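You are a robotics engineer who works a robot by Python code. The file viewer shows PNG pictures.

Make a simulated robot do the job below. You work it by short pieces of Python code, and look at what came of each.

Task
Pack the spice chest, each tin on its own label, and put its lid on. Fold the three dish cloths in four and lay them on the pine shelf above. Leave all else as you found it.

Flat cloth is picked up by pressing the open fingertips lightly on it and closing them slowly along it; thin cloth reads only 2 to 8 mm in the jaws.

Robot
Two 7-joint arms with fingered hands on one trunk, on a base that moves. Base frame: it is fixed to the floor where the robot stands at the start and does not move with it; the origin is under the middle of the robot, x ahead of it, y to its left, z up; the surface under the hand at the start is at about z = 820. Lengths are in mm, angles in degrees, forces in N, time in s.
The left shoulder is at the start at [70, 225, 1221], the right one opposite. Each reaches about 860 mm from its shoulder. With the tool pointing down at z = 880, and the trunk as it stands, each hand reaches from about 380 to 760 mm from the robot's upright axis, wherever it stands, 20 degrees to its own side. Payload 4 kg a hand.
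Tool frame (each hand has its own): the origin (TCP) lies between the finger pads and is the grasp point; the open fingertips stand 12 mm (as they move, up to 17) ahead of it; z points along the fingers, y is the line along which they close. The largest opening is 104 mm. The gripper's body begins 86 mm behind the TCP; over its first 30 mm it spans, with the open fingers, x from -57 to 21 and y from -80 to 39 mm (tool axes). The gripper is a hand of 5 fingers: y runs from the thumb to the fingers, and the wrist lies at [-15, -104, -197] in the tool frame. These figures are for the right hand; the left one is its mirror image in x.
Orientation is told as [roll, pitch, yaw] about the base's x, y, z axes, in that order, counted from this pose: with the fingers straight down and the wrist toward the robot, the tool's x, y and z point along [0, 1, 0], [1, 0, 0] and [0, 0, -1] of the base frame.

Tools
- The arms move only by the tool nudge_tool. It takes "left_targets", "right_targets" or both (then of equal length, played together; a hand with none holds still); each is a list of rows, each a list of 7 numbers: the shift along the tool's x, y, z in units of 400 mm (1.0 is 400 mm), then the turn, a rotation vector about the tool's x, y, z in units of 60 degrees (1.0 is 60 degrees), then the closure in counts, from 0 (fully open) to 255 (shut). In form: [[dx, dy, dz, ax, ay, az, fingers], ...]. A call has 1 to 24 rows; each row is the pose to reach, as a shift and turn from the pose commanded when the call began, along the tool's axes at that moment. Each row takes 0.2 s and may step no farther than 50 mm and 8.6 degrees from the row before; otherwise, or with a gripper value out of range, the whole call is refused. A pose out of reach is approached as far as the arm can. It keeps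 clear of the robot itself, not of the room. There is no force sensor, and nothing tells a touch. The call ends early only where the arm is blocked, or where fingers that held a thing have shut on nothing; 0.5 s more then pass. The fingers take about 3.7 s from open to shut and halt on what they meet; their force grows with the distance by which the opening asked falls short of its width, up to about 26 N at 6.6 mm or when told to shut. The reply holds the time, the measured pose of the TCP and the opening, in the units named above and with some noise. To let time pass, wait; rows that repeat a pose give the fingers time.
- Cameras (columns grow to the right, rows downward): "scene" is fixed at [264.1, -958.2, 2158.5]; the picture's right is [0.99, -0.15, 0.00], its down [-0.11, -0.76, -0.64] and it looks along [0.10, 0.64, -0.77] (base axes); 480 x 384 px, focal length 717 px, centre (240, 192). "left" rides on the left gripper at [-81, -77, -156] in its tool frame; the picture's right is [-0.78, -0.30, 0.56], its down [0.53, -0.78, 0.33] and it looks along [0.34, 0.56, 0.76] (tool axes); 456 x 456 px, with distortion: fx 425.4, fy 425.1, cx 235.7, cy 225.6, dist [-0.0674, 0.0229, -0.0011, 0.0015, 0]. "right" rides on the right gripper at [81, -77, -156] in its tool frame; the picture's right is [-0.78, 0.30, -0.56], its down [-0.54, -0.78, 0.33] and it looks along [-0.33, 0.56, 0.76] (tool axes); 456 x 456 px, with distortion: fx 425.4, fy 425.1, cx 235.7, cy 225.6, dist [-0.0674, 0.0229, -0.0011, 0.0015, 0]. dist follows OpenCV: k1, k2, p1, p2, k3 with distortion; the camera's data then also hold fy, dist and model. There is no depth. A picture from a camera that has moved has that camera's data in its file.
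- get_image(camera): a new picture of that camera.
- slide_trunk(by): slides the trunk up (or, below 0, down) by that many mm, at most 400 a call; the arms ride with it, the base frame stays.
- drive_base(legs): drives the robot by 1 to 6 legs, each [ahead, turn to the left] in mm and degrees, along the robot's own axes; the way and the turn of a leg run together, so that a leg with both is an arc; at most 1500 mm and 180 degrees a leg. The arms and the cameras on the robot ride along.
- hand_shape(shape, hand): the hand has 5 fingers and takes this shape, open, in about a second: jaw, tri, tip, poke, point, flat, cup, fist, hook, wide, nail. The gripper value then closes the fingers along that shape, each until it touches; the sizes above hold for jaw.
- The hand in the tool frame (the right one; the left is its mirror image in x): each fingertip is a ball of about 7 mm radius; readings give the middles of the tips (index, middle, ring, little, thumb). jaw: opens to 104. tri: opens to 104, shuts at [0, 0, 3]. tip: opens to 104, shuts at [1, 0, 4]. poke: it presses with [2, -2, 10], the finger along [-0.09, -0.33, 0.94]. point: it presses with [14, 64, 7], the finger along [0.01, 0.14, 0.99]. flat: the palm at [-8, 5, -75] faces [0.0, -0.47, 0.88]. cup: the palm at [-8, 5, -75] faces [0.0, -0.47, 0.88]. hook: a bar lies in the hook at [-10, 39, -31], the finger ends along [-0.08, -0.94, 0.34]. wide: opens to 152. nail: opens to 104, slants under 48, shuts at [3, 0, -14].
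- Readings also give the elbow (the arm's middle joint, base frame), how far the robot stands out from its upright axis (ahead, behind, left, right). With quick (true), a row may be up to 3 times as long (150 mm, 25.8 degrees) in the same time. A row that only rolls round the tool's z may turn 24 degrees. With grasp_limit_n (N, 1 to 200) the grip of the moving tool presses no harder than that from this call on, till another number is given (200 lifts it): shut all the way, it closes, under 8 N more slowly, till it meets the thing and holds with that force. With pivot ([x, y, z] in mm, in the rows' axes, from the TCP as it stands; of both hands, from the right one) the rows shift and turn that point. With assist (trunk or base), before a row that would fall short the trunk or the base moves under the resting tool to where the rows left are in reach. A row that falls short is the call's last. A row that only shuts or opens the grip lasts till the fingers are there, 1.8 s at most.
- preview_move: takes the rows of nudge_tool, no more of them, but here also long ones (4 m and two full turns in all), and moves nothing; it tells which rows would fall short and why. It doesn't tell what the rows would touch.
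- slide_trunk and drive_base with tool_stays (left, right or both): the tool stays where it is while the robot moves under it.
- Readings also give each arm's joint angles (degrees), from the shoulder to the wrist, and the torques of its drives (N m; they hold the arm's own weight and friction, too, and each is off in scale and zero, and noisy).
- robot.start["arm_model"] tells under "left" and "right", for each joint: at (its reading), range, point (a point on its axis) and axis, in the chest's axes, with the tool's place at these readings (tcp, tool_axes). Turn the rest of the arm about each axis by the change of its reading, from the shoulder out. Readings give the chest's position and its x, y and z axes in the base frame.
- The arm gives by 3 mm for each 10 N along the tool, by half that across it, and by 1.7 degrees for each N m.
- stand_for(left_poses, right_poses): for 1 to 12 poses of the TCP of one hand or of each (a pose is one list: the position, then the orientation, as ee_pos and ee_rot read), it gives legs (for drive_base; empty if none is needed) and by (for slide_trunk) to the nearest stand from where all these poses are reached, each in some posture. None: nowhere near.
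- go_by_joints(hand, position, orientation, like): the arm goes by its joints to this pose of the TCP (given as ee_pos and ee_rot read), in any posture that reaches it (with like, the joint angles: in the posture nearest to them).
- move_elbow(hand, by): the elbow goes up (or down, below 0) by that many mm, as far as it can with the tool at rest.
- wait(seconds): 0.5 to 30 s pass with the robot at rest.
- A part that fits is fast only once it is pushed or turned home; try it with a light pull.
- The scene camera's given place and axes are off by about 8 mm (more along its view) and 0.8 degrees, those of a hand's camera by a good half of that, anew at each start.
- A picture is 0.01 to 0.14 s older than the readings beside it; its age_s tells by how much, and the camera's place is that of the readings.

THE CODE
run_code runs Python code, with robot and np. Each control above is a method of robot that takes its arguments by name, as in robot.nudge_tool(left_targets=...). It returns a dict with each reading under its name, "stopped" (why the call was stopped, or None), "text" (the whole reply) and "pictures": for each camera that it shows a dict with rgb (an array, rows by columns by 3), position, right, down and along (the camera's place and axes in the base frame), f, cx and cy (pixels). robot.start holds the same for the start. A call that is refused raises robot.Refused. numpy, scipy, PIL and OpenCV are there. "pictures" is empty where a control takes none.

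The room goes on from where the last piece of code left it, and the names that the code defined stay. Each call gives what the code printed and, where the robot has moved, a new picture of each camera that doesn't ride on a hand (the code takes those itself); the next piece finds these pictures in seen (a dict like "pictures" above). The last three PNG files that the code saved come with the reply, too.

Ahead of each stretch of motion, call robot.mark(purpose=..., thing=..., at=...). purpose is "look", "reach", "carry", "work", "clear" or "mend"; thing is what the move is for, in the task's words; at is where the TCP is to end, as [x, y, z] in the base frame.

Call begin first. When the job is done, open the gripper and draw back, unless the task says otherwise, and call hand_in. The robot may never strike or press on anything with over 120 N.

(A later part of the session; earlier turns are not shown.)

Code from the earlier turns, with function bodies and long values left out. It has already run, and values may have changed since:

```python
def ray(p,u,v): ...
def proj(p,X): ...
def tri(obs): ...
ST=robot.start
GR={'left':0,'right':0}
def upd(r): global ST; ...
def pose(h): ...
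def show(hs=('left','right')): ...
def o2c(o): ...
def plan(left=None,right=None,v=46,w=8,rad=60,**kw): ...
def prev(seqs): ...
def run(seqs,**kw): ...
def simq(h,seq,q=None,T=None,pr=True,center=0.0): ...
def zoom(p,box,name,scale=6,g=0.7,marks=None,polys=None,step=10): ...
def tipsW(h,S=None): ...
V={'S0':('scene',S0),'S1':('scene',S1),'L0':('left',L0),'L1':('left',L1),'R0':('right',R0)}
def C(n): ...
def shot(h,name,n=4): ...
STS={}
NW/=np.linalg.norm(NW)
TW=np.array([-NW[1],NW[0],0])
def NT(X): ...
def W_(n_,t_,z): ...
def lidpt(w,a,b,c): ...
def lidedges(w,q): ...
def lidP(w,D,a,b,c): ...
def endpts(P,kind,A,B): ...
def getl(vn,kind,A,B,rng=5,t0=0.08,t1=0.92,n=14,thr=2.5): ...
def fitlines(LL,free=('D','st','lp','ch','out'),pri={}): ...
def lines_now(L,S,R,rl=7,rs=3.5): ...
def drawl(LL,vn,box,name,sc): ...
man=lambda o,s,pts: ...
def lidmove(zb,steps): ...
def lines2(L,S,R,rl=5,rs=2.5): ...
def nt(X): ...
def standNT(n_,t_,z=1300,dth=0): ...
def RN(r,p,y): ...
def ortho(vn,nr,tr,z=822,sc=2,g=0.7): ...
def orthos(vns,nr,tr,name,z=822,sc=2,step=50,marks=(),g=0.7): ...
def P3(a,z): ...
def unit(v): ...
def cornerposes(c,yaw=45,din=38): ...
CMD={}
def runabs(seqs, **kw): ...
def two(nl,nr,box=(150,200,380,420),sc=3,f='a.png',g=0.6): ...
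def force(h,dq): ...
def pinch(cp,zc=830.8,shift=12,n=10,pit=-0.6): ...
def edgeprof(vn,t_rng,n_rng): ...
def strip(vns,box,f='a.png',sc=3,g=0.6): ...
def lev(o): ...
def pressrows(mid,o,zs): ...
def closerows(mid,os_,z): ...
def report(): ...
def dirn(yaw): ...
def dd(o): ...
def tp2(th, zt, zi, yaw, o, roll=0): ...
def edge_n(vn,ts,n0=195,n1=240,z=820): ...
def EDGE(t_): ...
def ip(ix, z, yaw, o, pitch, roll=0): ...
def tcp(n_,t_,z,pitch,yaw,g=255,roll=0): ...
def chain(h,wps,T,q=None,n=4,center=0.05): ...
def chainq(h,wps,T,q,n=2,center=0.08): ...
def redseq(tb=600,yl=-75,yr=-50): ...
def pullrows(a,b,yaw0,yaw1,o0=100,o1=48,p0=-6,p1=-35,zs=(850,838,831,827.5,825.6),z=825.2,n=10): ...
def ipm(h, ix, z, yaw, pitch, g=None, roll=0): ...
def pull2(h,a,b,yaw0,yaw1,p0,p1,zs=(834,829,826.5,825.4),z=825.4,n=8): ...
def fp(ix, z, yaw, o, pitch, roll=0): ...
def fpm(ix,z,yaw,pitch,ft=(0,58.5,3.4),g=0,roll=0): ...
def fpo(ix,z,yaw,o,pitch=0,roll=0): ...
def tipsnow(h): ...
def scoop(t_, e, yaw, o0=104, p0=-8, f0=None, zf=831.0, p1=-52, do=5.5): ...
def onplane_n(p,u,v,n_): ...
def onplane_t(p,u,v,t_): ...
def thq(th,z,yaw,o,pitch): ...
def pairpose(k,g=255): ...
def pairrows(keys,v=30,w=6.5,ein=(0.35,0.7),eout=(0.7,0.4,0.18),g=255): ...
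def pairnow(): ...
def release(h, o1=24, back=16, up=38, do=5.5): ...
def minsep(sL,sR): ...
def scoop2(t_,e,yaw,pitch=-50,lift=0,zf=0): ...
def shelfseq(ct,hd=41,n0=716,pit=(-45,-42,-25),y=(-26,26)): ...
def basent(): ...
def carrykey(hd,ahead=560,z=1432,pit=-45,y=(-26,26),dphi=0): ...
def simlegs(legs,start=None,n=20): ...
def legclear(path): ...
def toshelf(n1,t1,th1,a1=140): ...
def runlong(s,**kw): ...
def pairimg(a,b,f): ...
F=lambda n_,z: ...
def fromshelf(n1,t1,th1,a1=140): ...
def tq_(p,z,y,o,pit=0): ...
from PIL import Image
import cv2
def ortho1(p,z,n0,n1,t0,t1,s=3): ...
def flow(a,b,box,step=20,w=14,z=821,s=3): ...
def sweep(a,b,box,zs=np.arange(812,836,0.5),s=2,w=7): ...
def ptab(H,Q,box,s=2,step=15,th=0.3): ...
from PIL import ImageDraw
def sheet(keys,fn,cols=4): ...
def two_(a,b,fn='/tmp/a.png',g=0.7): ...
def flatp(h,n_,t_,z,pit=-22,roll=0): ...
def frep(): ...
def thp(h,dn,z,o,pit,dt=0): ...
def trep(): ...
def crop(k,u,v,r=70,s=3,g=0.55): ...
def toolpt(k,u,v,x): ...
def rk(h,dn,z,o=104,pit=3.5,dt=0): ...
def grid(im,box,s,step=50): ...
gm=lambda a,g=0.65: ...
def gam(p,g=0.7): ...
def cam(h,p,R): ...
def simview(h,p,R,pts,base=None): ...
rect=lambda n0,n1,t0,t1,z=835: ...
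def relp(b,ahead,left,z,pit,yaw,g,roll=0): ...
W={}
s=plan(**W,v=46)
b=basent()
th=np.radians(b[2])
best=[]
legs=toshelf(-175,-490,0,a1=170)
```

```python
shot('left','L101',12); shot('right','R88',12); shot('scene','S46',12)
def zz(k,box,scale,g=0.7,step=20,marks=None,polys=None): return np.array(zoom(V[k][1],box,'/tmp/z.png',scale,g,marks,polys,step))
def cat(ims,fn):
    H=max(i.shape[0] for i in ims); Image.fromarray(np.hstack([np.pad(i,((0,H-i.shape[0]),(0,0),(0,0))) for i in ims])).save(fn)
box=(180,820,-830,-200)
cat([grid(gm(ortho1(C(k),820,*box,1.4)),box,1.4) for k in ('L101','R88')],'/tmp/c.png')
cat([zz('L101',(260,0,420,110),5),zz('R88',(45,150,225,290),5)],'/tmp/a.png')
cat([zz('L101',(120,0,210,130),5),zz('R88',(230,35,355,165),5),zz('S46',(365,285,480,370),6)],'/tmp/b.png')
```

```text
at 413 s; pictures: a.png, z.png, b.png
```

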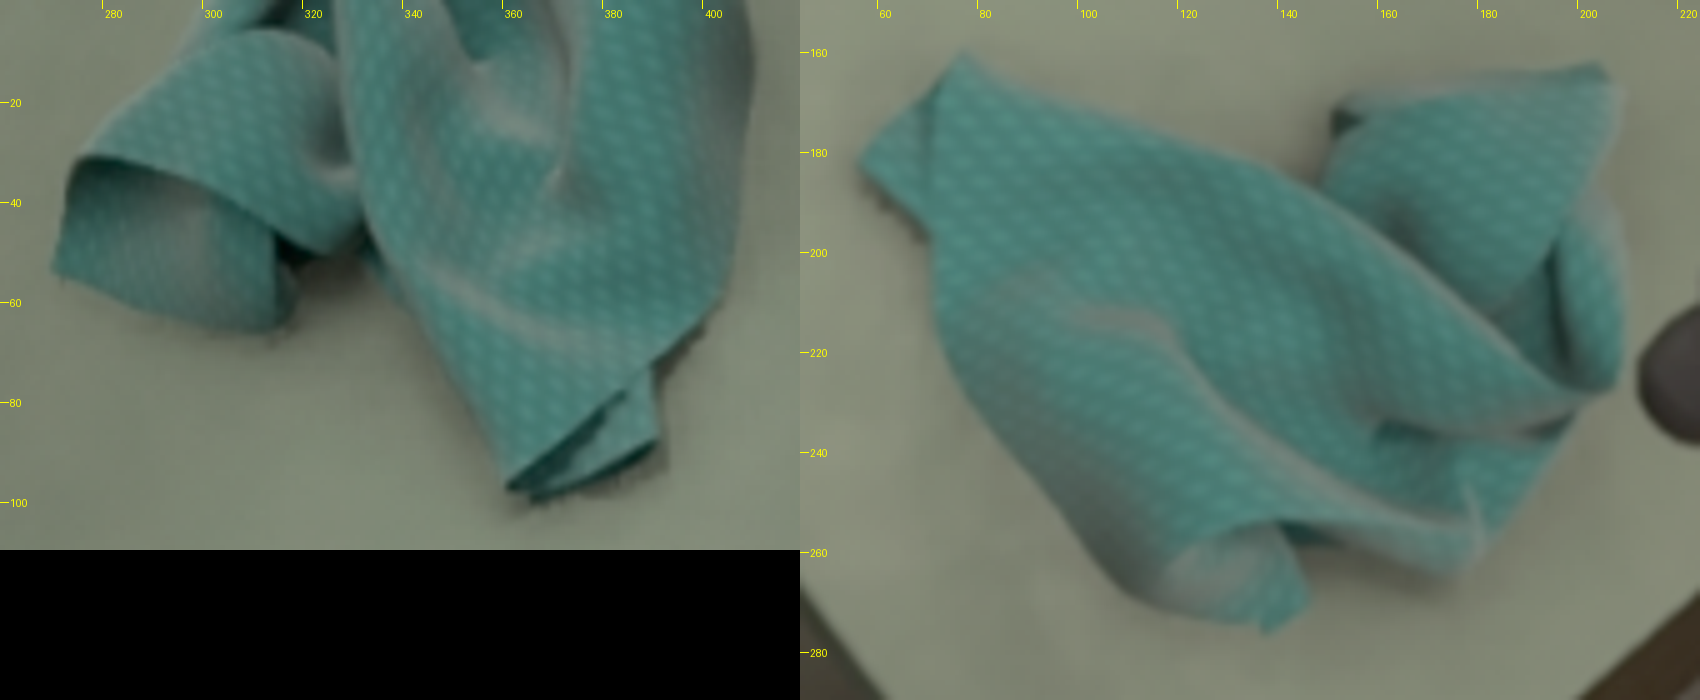

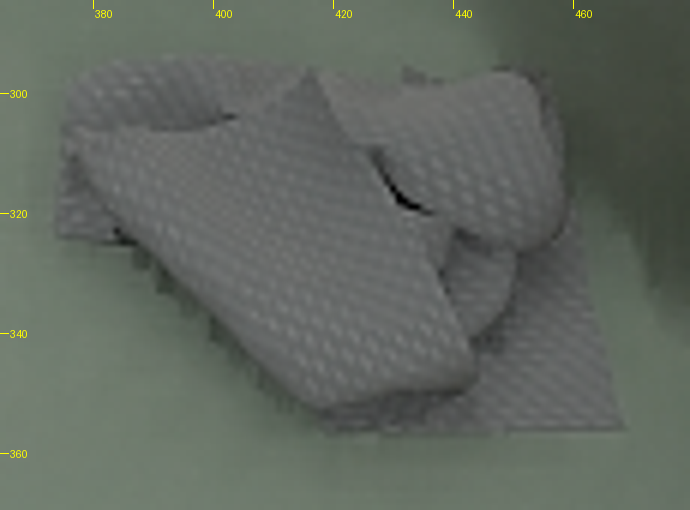

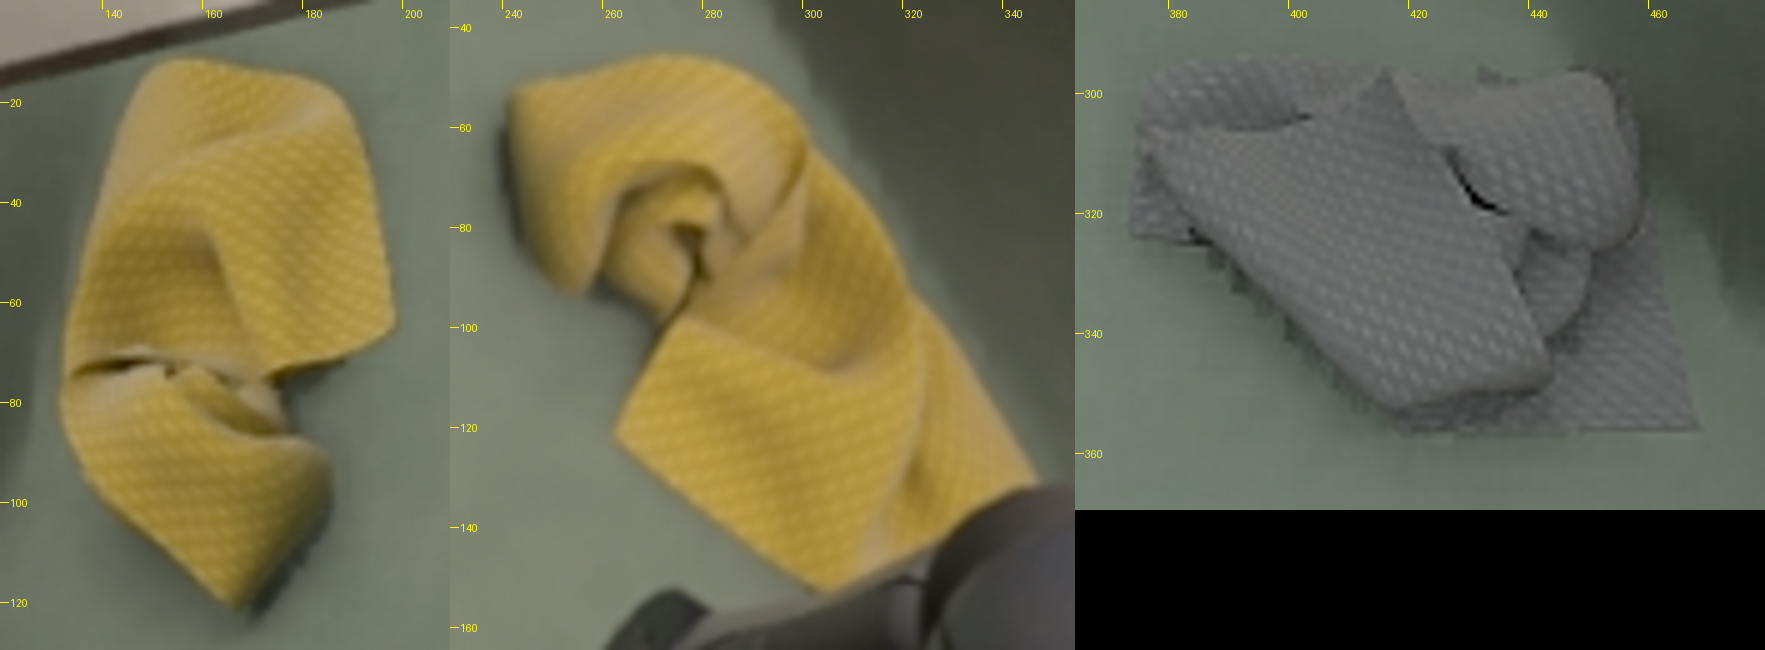

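View /tmp/c.png

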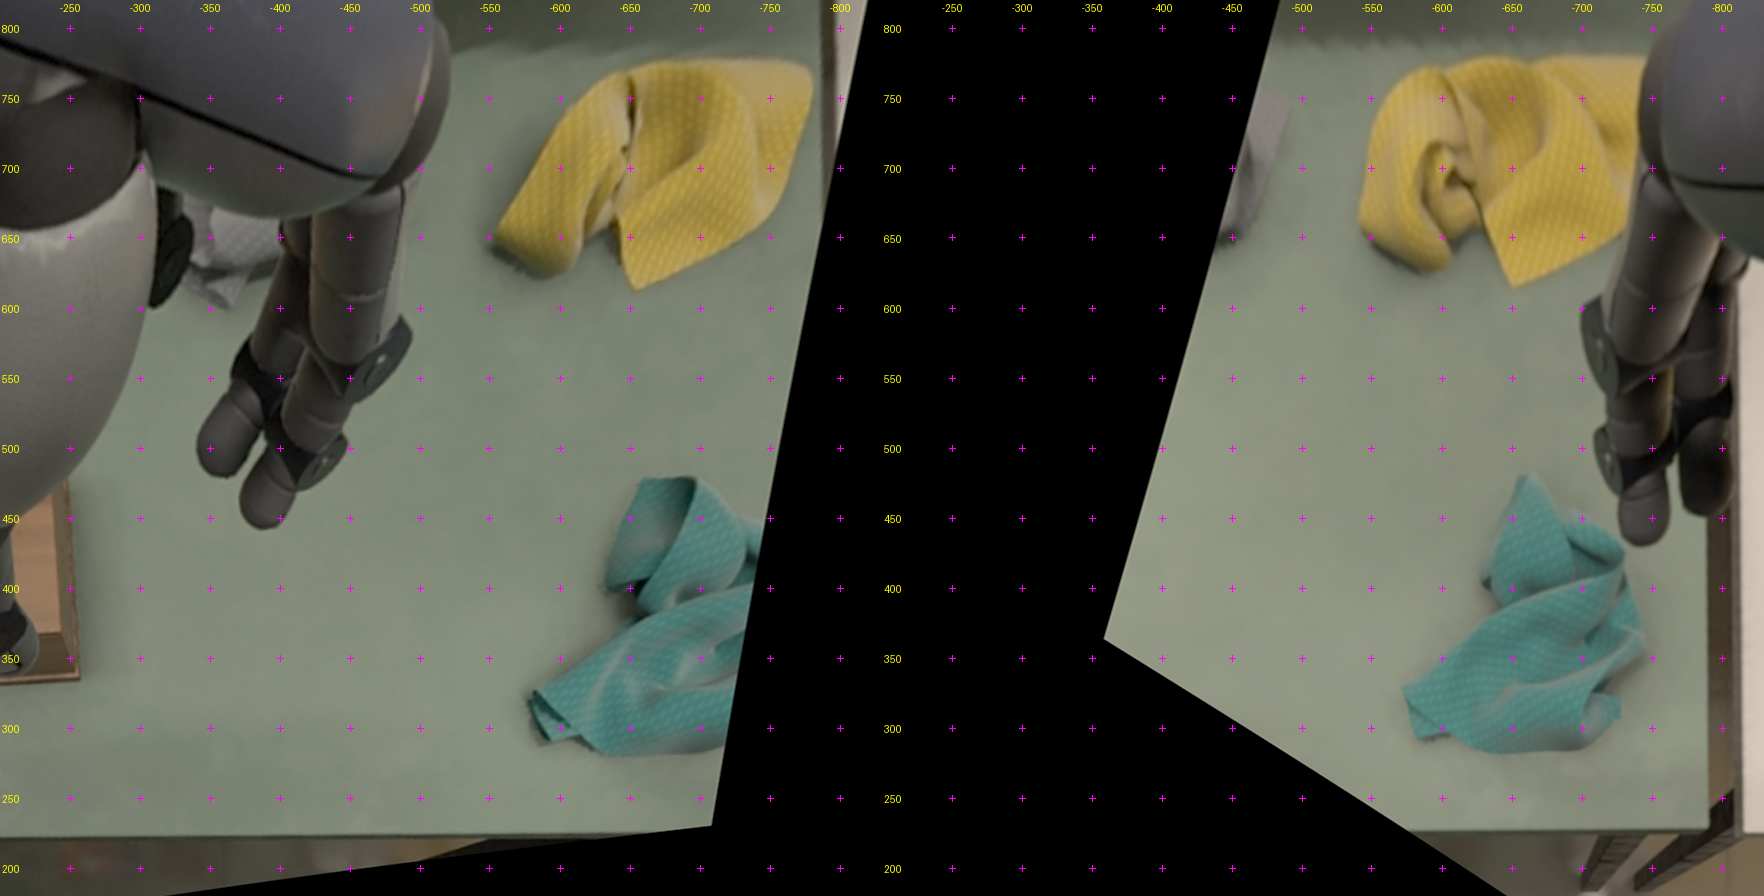

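```python
def T(*obs):
    X,e=tri([(C(k),u,v) for k,u,v in obs]); return NT(X)[0].round(1),np.round(e,1)
print('pleat tip',T(('L101',361,97),('R88',77,160)),'\nflap',T(('L101',391,88),('R88',57,182)),'\nloop foot',T(('L101',270,54),('R88',205,162)),'\nloop top',T(('L101',277,31),('R88',208,166)),'\nyellow corner',T(('L101',198.5,64),('R88',262.5,121.5)))
print('grey flat corner',T(('S46',468,356),('R88',259,14)))
def enh(k,box,scale,lo=2,hi=99.5,step=10,marks=None):
    p=dict(V[k][1]); a=p['rgb'].astype(float); sub=a[box[1]:box[3],box[0]:box[2]]; l,h=np.percentile(sub,[lo,hi]); a=a+1.0*(a-cv2.GaussianBlur(a,(0,0),1.6)); p['rgb']=np.clip((a-l)/(h-l)*255,0,255).astype(np.uint8)
    return np.array(zoom(p,box,'/dev/null.png' if False else '/tmp/z.bmp',scale,0.8,marks,None,step))
def zz(k,box,scale,g=0.7,step=20,marks=None,polys=None): return np.array(zoom(V[k][1],box,'/tmp/z.bmp',scale,g,marks,polys,step))
cat([enh('R88',(45,150,225,290),6,step=20),enh('L101',(260,0,420,110),4,step=20)],'/tmp/a.png')
```

```text
pleat tip (array([ 322.7, -573.9,  834.8]), array([0.9, 0.9])) 
flap (array([ 288.2, -584.9,  833.9]), array([1.3, 1.3])) 
loop foot (array([ 476.4, -655.4,  825.3]), array([1.4, 1.4])) 
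loop top (array([ 448.1, -663.3,  865.8]), array([2.5, 2.5])) 
yellow corner (array([ 607.7, -650.5,  827.2]), array([0.6, 0.6]))
grey flat corner (array([ 751.4, -490.2,  813.5]), array([0.1, 0.1]))
at 413 s; pictures: a.png
```

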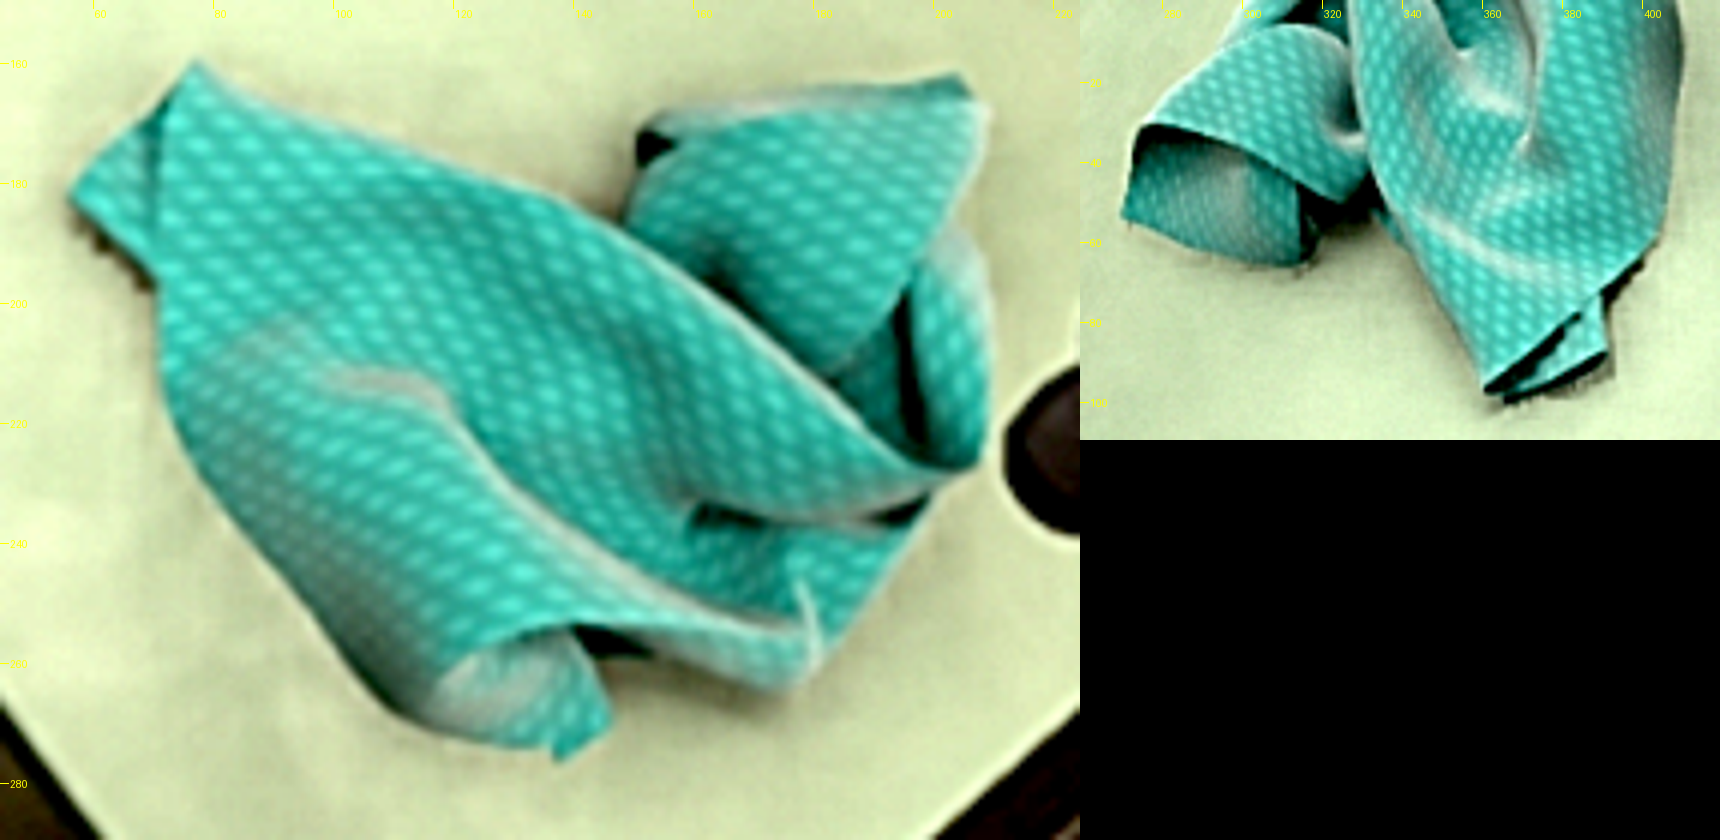

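```python
def tp(n_,t_,z,pit=0,yaw=0,o=None,roll=0): return (W_(n_,t_,z),RN(roll,pit,yaw),None if o is None else o2c(o))
W={'right':[tp(432,-680,925,-3,2,64)]}
s=plan(**W); print(len(s['right']),prev(s))
robot.mark(purpose='reach',thing='teal dish cloth',at=W_(441,-672,846).tolist())
run(s); show(['right'])
shot('right','R89',8)
cat([zz('R89',(0,0,456,456),2,step=40),enh('R89',(100,180,300,400),4,step=20)],'/tmp/a.png')
```

```text
10 every row is in reach
right [551.6, -586.2, 925.0] [-0.2, -2.9, 12.8] open 62.7 q [66, 44, -89, 95, 33, -55, 68] elb [294.0, -885.0, 1200.0]
base [-83.8, -511.2, 11.2] chest [-84.5, -511.0, 1300.6] t 415.7
at 416 s; pictures: scene, a.png
```

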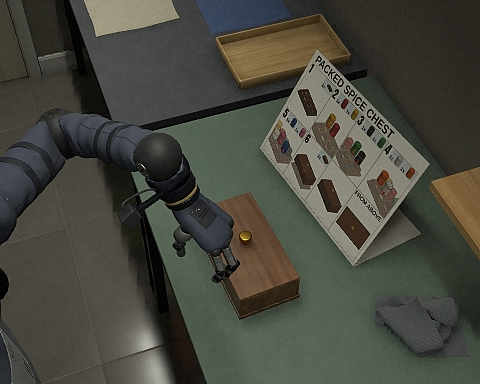

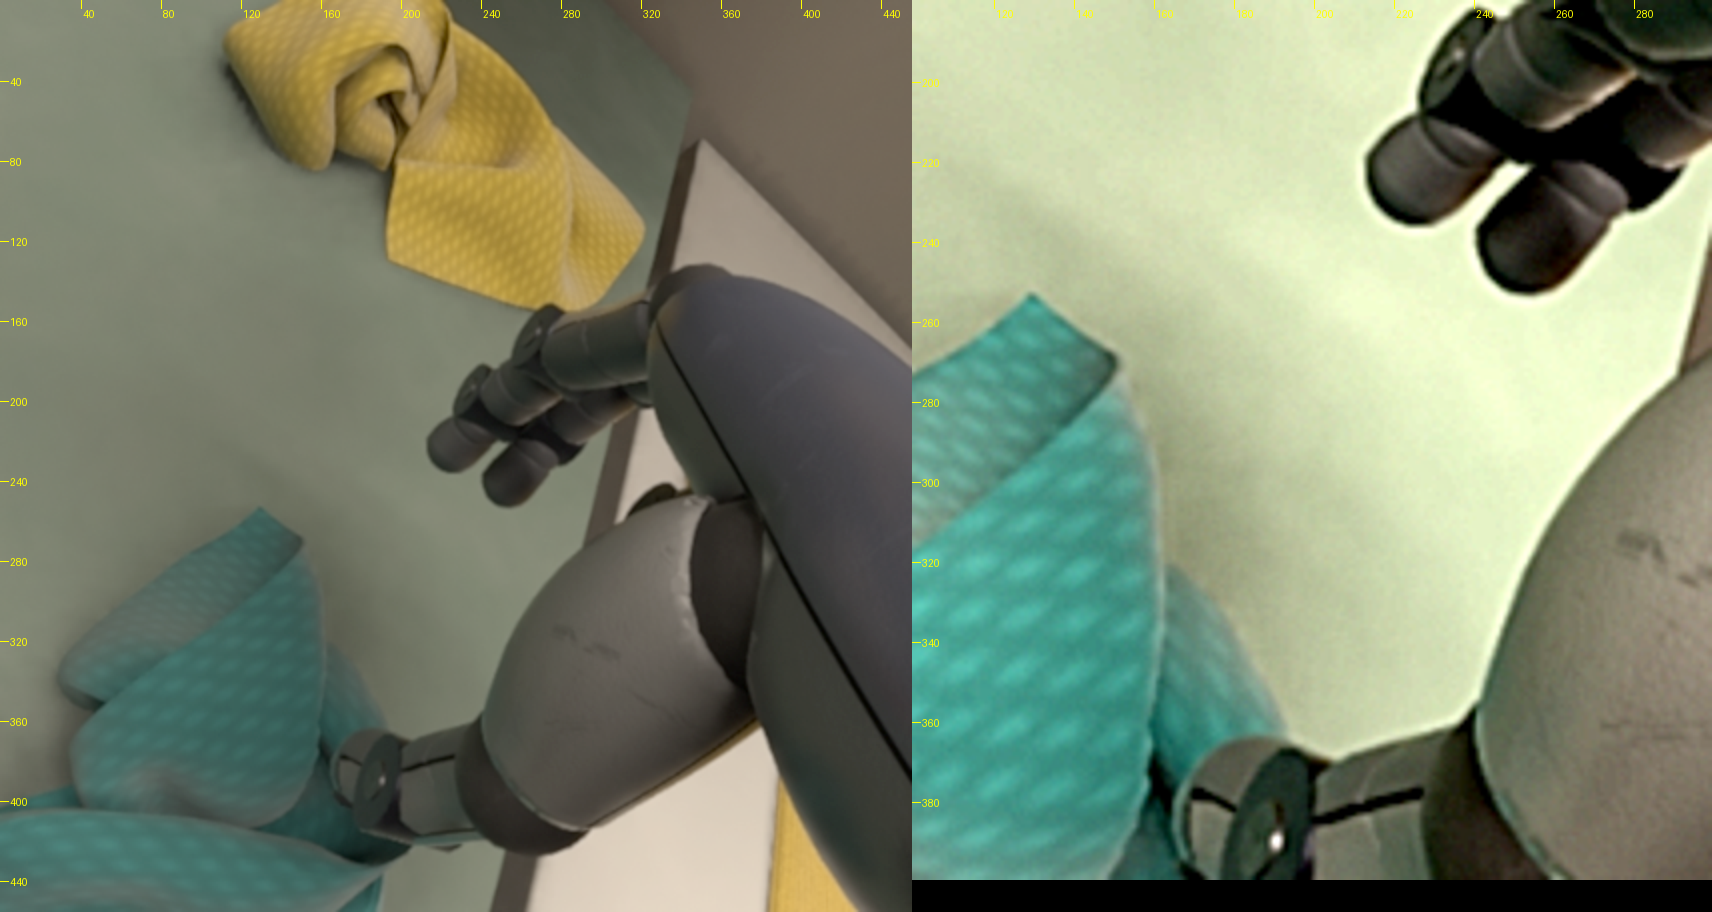

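```python
print(T(('L101',270,54),('R88',205,162),('R89',130,253)),T(('L101',277,31),('R89',150,269)))
g=lambda z,o:tp(441,-670,z,0,-20,o)
s=plan(right=[g(880,56),g(852,54)],v=30); 
s['right']+=[g(852,o) for o in (43,32,21,10)]+[g(852,0)]*2
robot.mark(purpose='reach',thing='teal dish cloth',at=W_(441,-670,852).tolist())
run(s,grasp_limit_n=14); show(['right']); print(ST['right_fingertips'])
shot('right','R90',6); shot('left','L102',6); two_('L102','R90')
```

```text
(array([ 476.9, -654.7,  825.5]), array([2. , 1.2, 1.7])) (array([ 447.4, -659.5,  870. ]), array([4.3, 4.3]))
right [559.1, -575.1, 852.2] [0.3, -0.2, -9.1] open 12.6 q [59, 32, -88, 80, 27, -65, 87] elb [303.0, -826.0, 1153.0]
base [-83.8, -511.2, 11.2] chest [-84.4, -511.0, 1300.5] t 420.1
[[7.7, 9.5, 2.7], [-9.1, 8.0, 0.7], [-24.7, -5.7, -63.5], [-37.5, -5.9, -69.6], [1.0, 1.2, -2.6]]
at 420 s; pictures: scene, a.png
```

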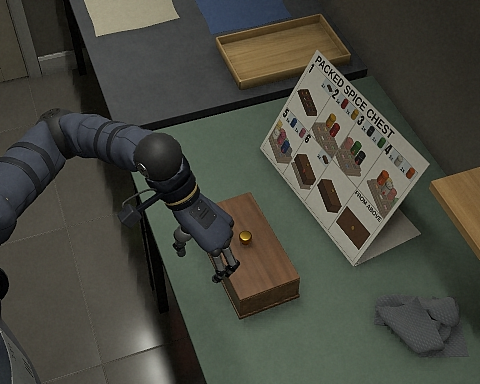

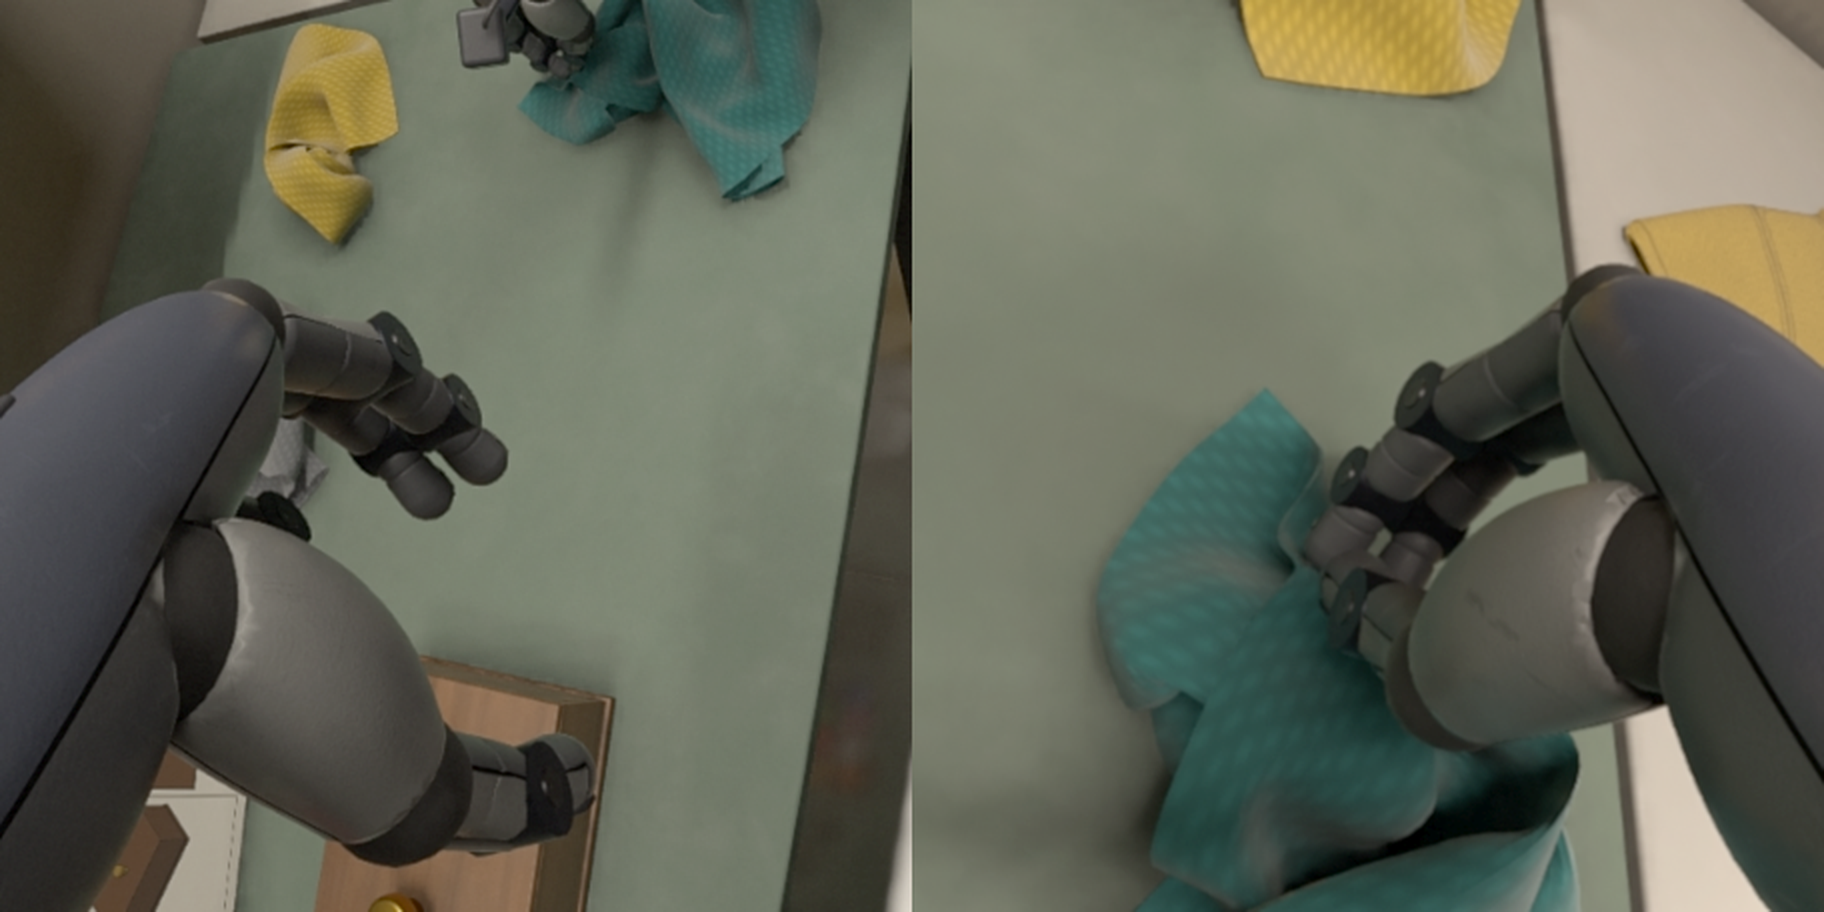

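```python
shot('right','R90',12); shot('left','L102',12)
cat([enh('R90',(80,180,280,456),4,step=20),enh('L102',(240,0,350,90),7,step=20)],'/tmp/a.png')
print(T(('L102',259.5,53),('R90',177,194.5)))
```

```text
(array([ 494.4, -656.3,  828.2]), array([2.5, 2.5]))
at 420 s; pictures: a.png
```

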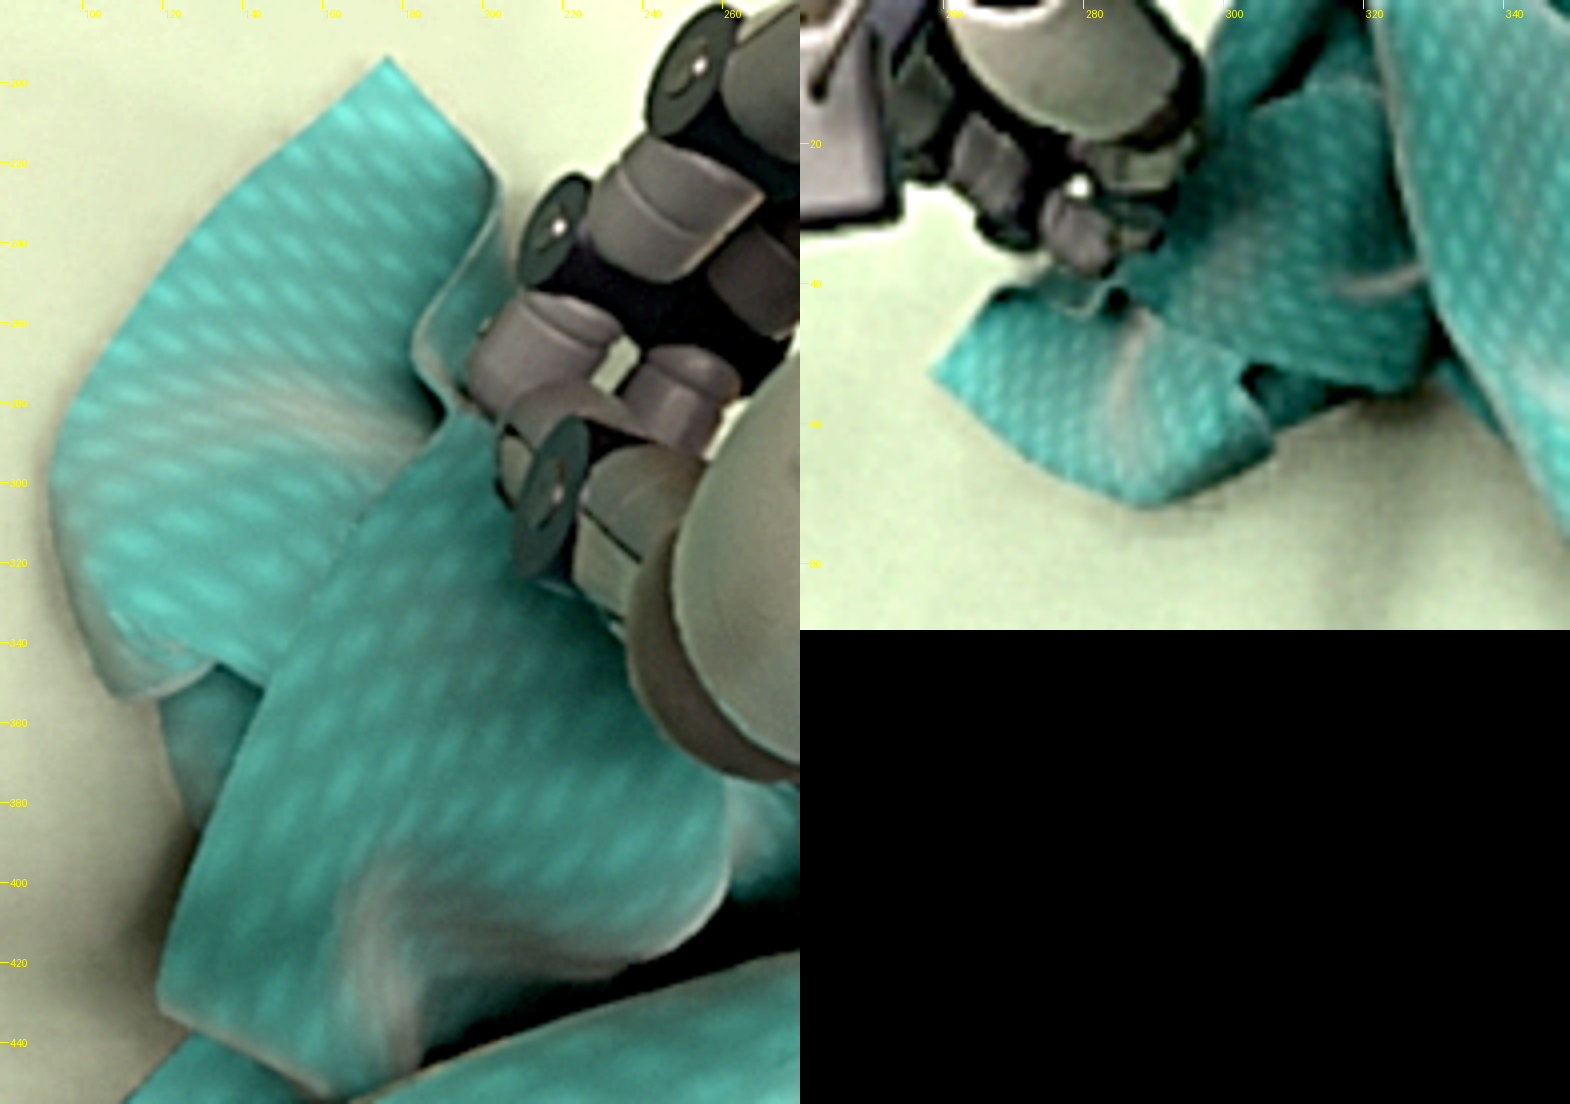

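```python
g=lambda n_,z,o:tp(n_,-673,z,1.5,-20,o)
CMD['right']=pose('right')
rows=[g(441+11*f,853+4*min(1,3*f),o) for f,o in zip(np.linspace(0.1,1,10),np.linspace(12,62,10))]
rows+=[g(452,z,62) for z in (848,839,834.5,833.5)]
robot.mark(purpose='mend',thing='teal dish cloth',at=W_(452,-673,833.5).tolist())
runabs({'right':rows}); tq={'right':np.array(ST['right_joint torques'])}; print(NT(tipsW('right',ST))[[0,1,4]].round(1).tolist(),(pose('right')[0]-CMD['right'][0]).round(1))
shot('right','R91',6); shot('left','L103',6); two_('L103','R91')
```

```text
[[490.9, -677.2, 830.2], [485.7, -693.6, 830.0], [415.1, -660.5, 833.7]] [0.3 0.3 1.8]
at 424 s; pictures: scene, a.png
```

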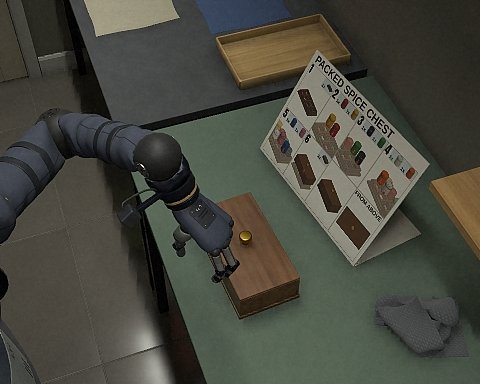

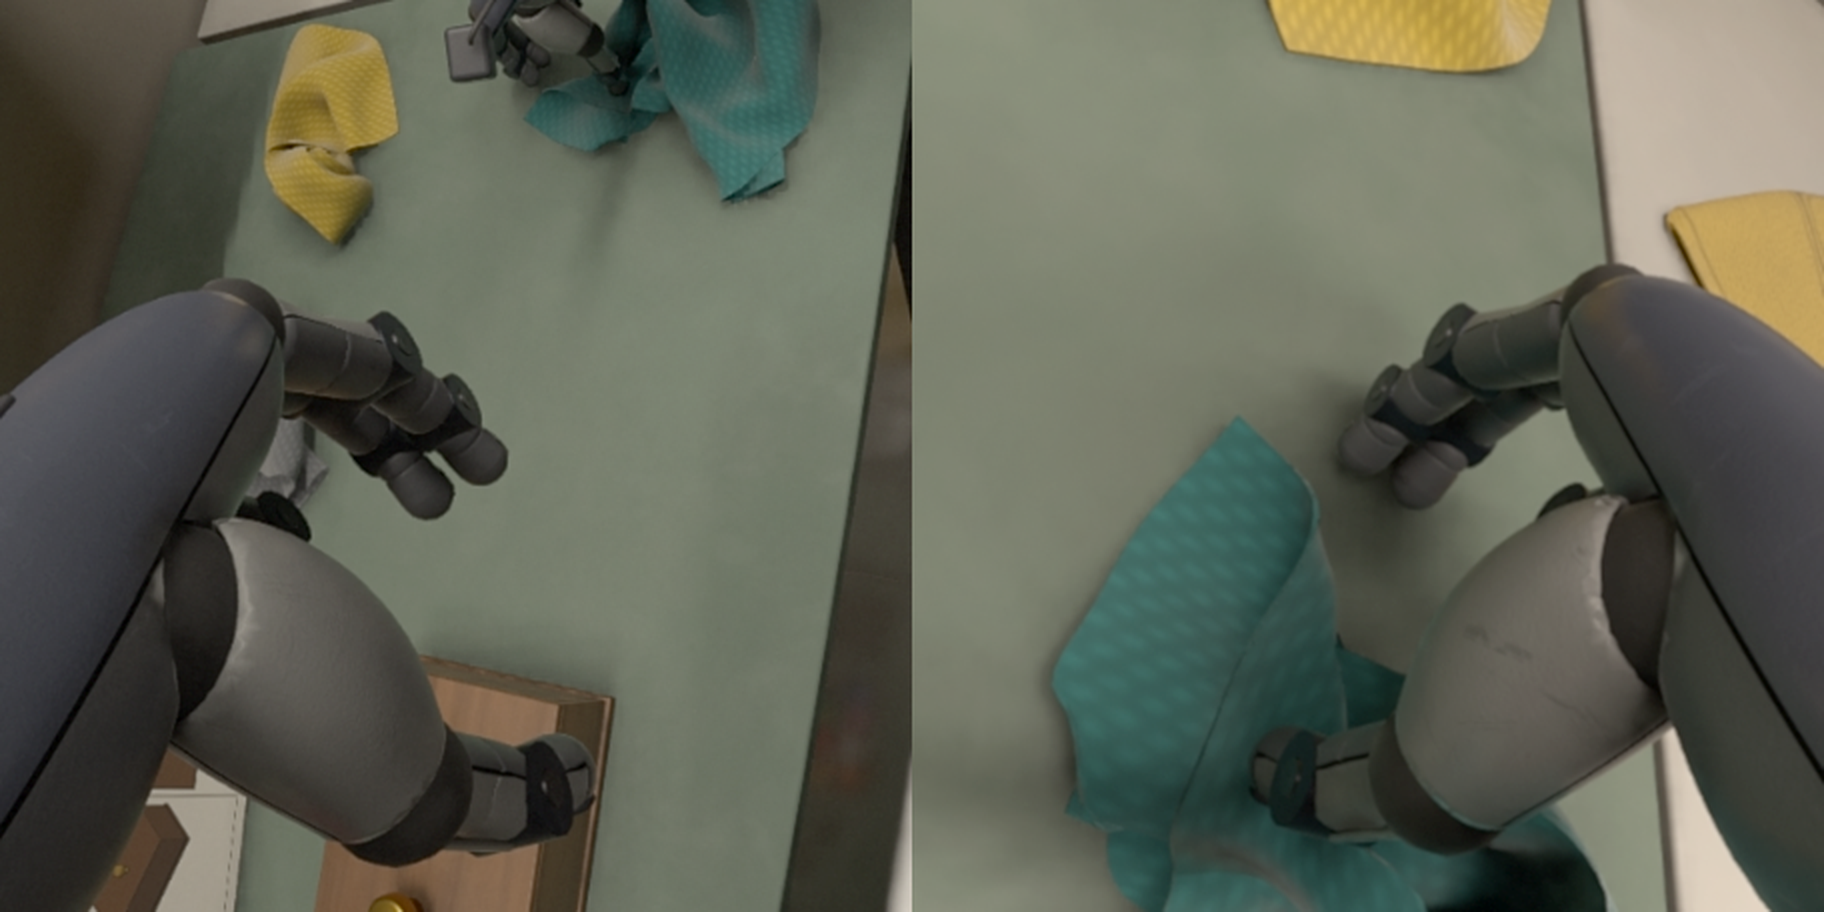

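```python
rows=[]
for f in np.linspace(0,1,12)[1:]:
    rows.append(tp(452+1*f,-673+9*min(1,2.5*f),834.6-1.2*f,1.5,-20,62*(1-f)))
rows+=[rows[-1]]*2
robot.mark(purpose='reach',thing='teal dish cloth',at=W_(453,-664,833.5).tolist())
runabs({'right':rows},grasp_limit_n=14); print(ST['right_opening'],ST['right_fingertips'],NT(tipsW('right',ST))[[0,1,4]].round(1).tolist(),(pose('right')[0]-CMD['right'][0]).round(1))
shot('right','R92',6); shot('left','L104',6); two_('L104','R92')
```

```text
6.2 [[8.6, 9.2, 3.4], [-8.7, 8.0, 3.6], [-24.9, -3.7, -65.9], [-37.2, -4.5, -71.5], [2.0, -5.4, 0.7]] [[464.2, -659.4, 831.0], [457.2, -675.3, 830.9], [448.3, -660.7, 834.2]] [-0.2 -0.4  1.3]
at 427 s; pictures: scene, a.png
```

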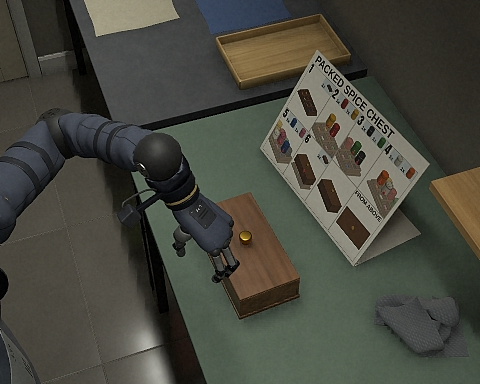

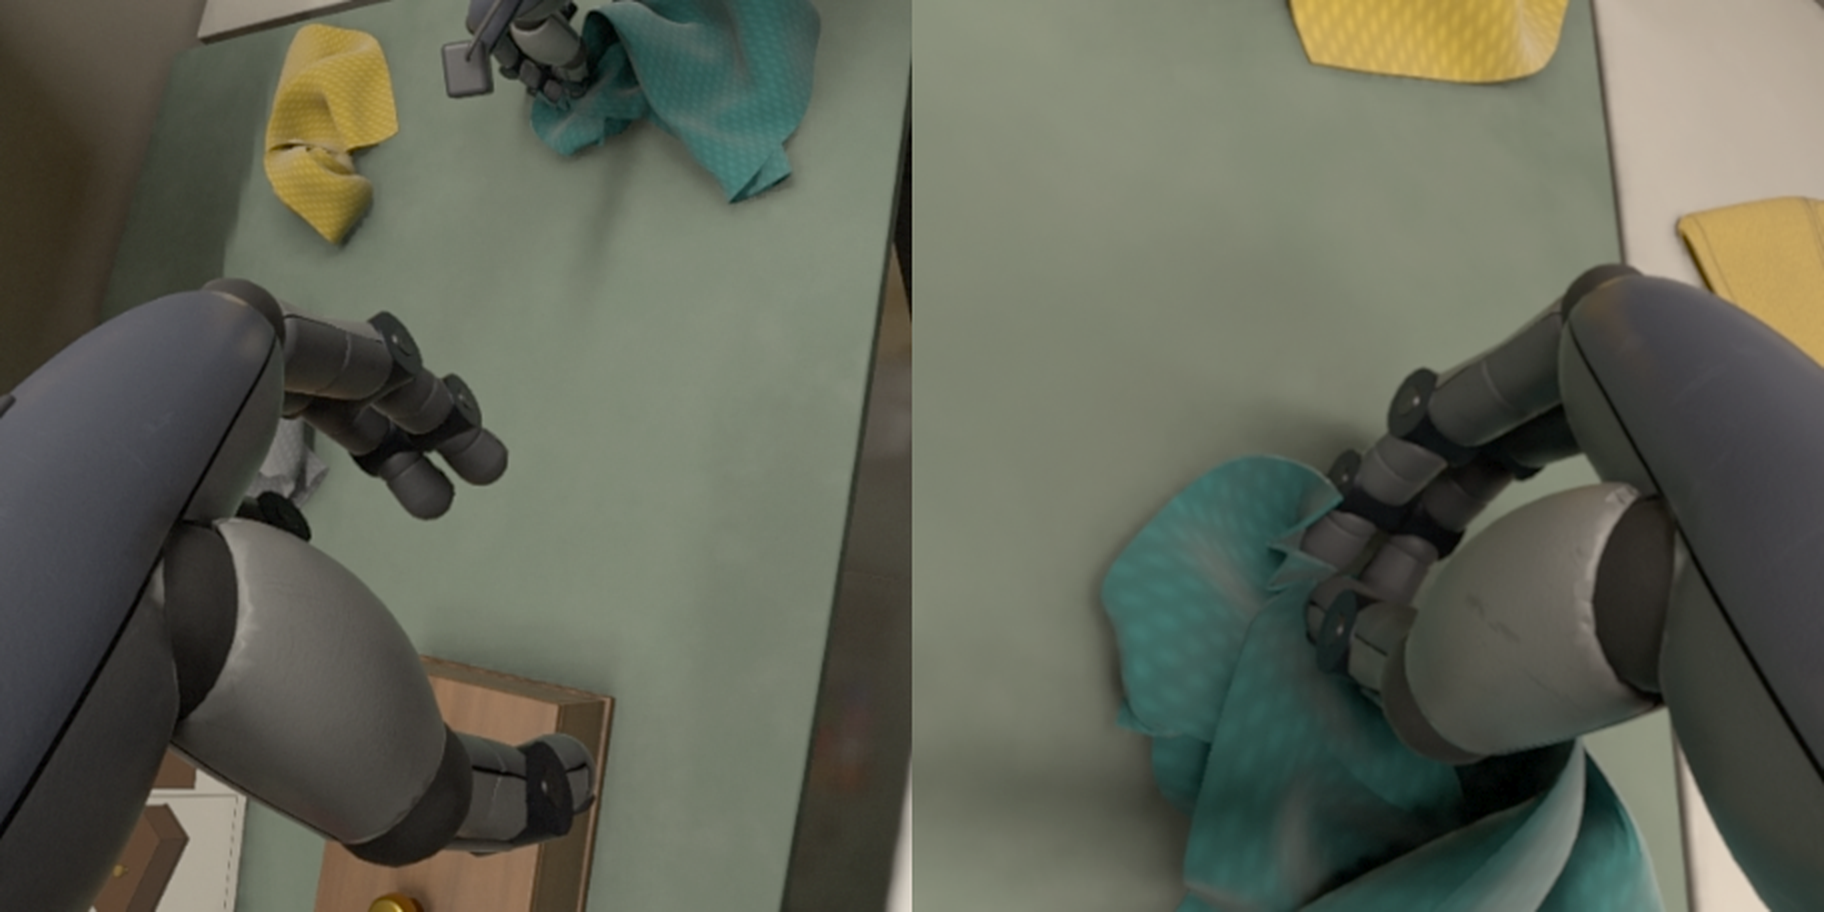

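```python
def vec(az,el): a,e=np.radians([az,el]); return NW*np.cos(a)*np.cos(e)+TW*np.sin(a)*np.cos(e)+np.array([0,0,np.sin(e)])
def side(h,az,el=0,tw=0):
    # 'handshake' pose: fingers along (az,el); they close horizontally, index side up; tw twists about the fingers (+ : fingers over, thumb under)
    z=vec(az,el); y=vec(az+(90 if h=='left' else -90),0); up=np.cross(z,y); up*=np.sign(up[2]); y=y*np.cos(np.radians(tw))+up*np.sin(np.radians(tw))
    return np.c_[np.cross(y,z),y,z]
print(np.round(RN(0,0,0),2),np.linalg.det(RN(0,0,0)),np.linalg.det(side('left',-60)))
HR=tp(340,-520,1340,-40,25,0); VL=(W_(268,-392,1075),side('left',-62,-5),o2c(45))
p_,R=pose('right')
W={'right':[(p_+[0,0,70],R,255,40),tp(380,-600,1080,-20,0,0),HR],'left':[VL]}
GR['right']=255
s=plan(**W,v=36); print(len(s['left']),minsep(s['left'],s['right'])); print(prev(s))
_=simq('left',s['left'][::4]+s['left'][-1:]); _=simq('right',s['right'][::4]+s['right'][-1:])
hang=lambda n_,t_,z,L=370,w=45:[((0,255,255),[W_(n_,t_,z),W_(n_+w,t_+w,z-L*0.7),W_(n_,t_,z-L),W_(n_-w,t_-w,z-L*0.7),W_(n_,t_,z),W_(n_-w,t_+w,z-L*0.7),W_(n_,t_,z-L),W_(n_+w,t_-w,z-L*0.7),W_(n_,t_,z)])]
im=Image.fromarray(gm(V['S46'][1]['rgb'])); ImageDraw.Draw(im).line([tuple(x) for x in proj(C('S46'),np.array(hang(340,-520,1340)[0][1]))],fill=(0,255,255))
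cat([simview('left',*VL[:2],hang(340,-520,1340)),simview('right',*HR[:2],hang(340,-520,1340)),np.array(im)],'/tmp/a.png')
```

```text
[[-0.19  0.98  0.  ]
 [ 0.98  0.19  0.  ]
 [ 0.    0.   -1.  ]] 0.9999999999999997 0.9999999999999998
18 [260, 245, 220, 189, 161, 141, 132, 133, 145, 164, 188, 193, 204, 220, 240, 256, 265, 269]
every row is in reach
[ 299. -262. 1150.] [ -2.   7. -38.] q [ 62.  55. -45. 126.  84. -86.  16.] elb [  68.   17. 1221.] wr [ 249. -195. 1358.] 0.0
[ 309. -280. 1132.] [-21.  -6. -21.] q [ 45.  65. -38. 130.  81. -62.  29.] elb [   0.   34. 1204.] wr [ 225. -158. 1299.] 0.0
[ 319. -300. 1111.] [-44. -12.   1.] q [ 23.  70. -34. 134.  64. -32.  56.] elb [ -57.   36. 1194.] wr [ 188. -153. 1219.] 0.0
[ 329. -319. 1091.] [-68.  -9.  23.] q [ -6.  51. -19. 135.  28. -25.  87.] elb [-111.  -30. 1087.] wr [ 152. -189. 1136.] 0.0
[ 336. -334. 1076.] [-84.  -1.  38.] q [-18.  24. -14. 132.  13. -21.  91.] elb [-159. -161. 1008.] wr [ 132. -242. 1080.] 0.0
[ 337. -335. 1075.] [-85.   0.  39.] q [-19.  23. -14. 132.  13. -21.  91.] elb [-161. -170. 1005.] wr [ 132. -246. 1077.] 0.0
[ 570. -567.  849.] [-0.  2. -9.] q [ 60.  29. -88.  75.  30. -63.  84.] elb [ 309. -811. 1155.] wr [ 470. -567. 1049.] 0.0
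[ 537. -548.  973.] [ 1. -7. -2.] q [ 68.  38. -87. 101.  27. -75.  85.] elb [ 311. -854. 1201.] wr [ 410. -563. 1156.] 0.0
[ 484. -513. 1098.] [  1. -21.  12.] q [ 76.  43. -85. 124.  21. -81.  83.] elb [ 311. -876. 1241.] wr [ 323. -565. 1244.] 0.0
[ 455. -477. 1231.] [  1. -32.  25.] q [ 87.  44. -78. 131.  30. -78.  76.] elb [ 315. -880. 1293.] wr [ 288. -575. 1344.] 0.0
[ 433. -448. 1334.] [  0. -40.  35.] q [ 96.  43. -70. 130.  39. -72.  69.] elb [ 316. -876. 1334.] wr [ 273. -580. 1420.] 0.0
[ 432. -447. 1340.] [  0. -40.  36.] q [ 96.  43. -70. 130.  39. -71.  69.] elb [ 316. -875. 1336.] wr [ 273. -580. 1424.] 0.0
at 427 s; pictures: scene, a.png
```

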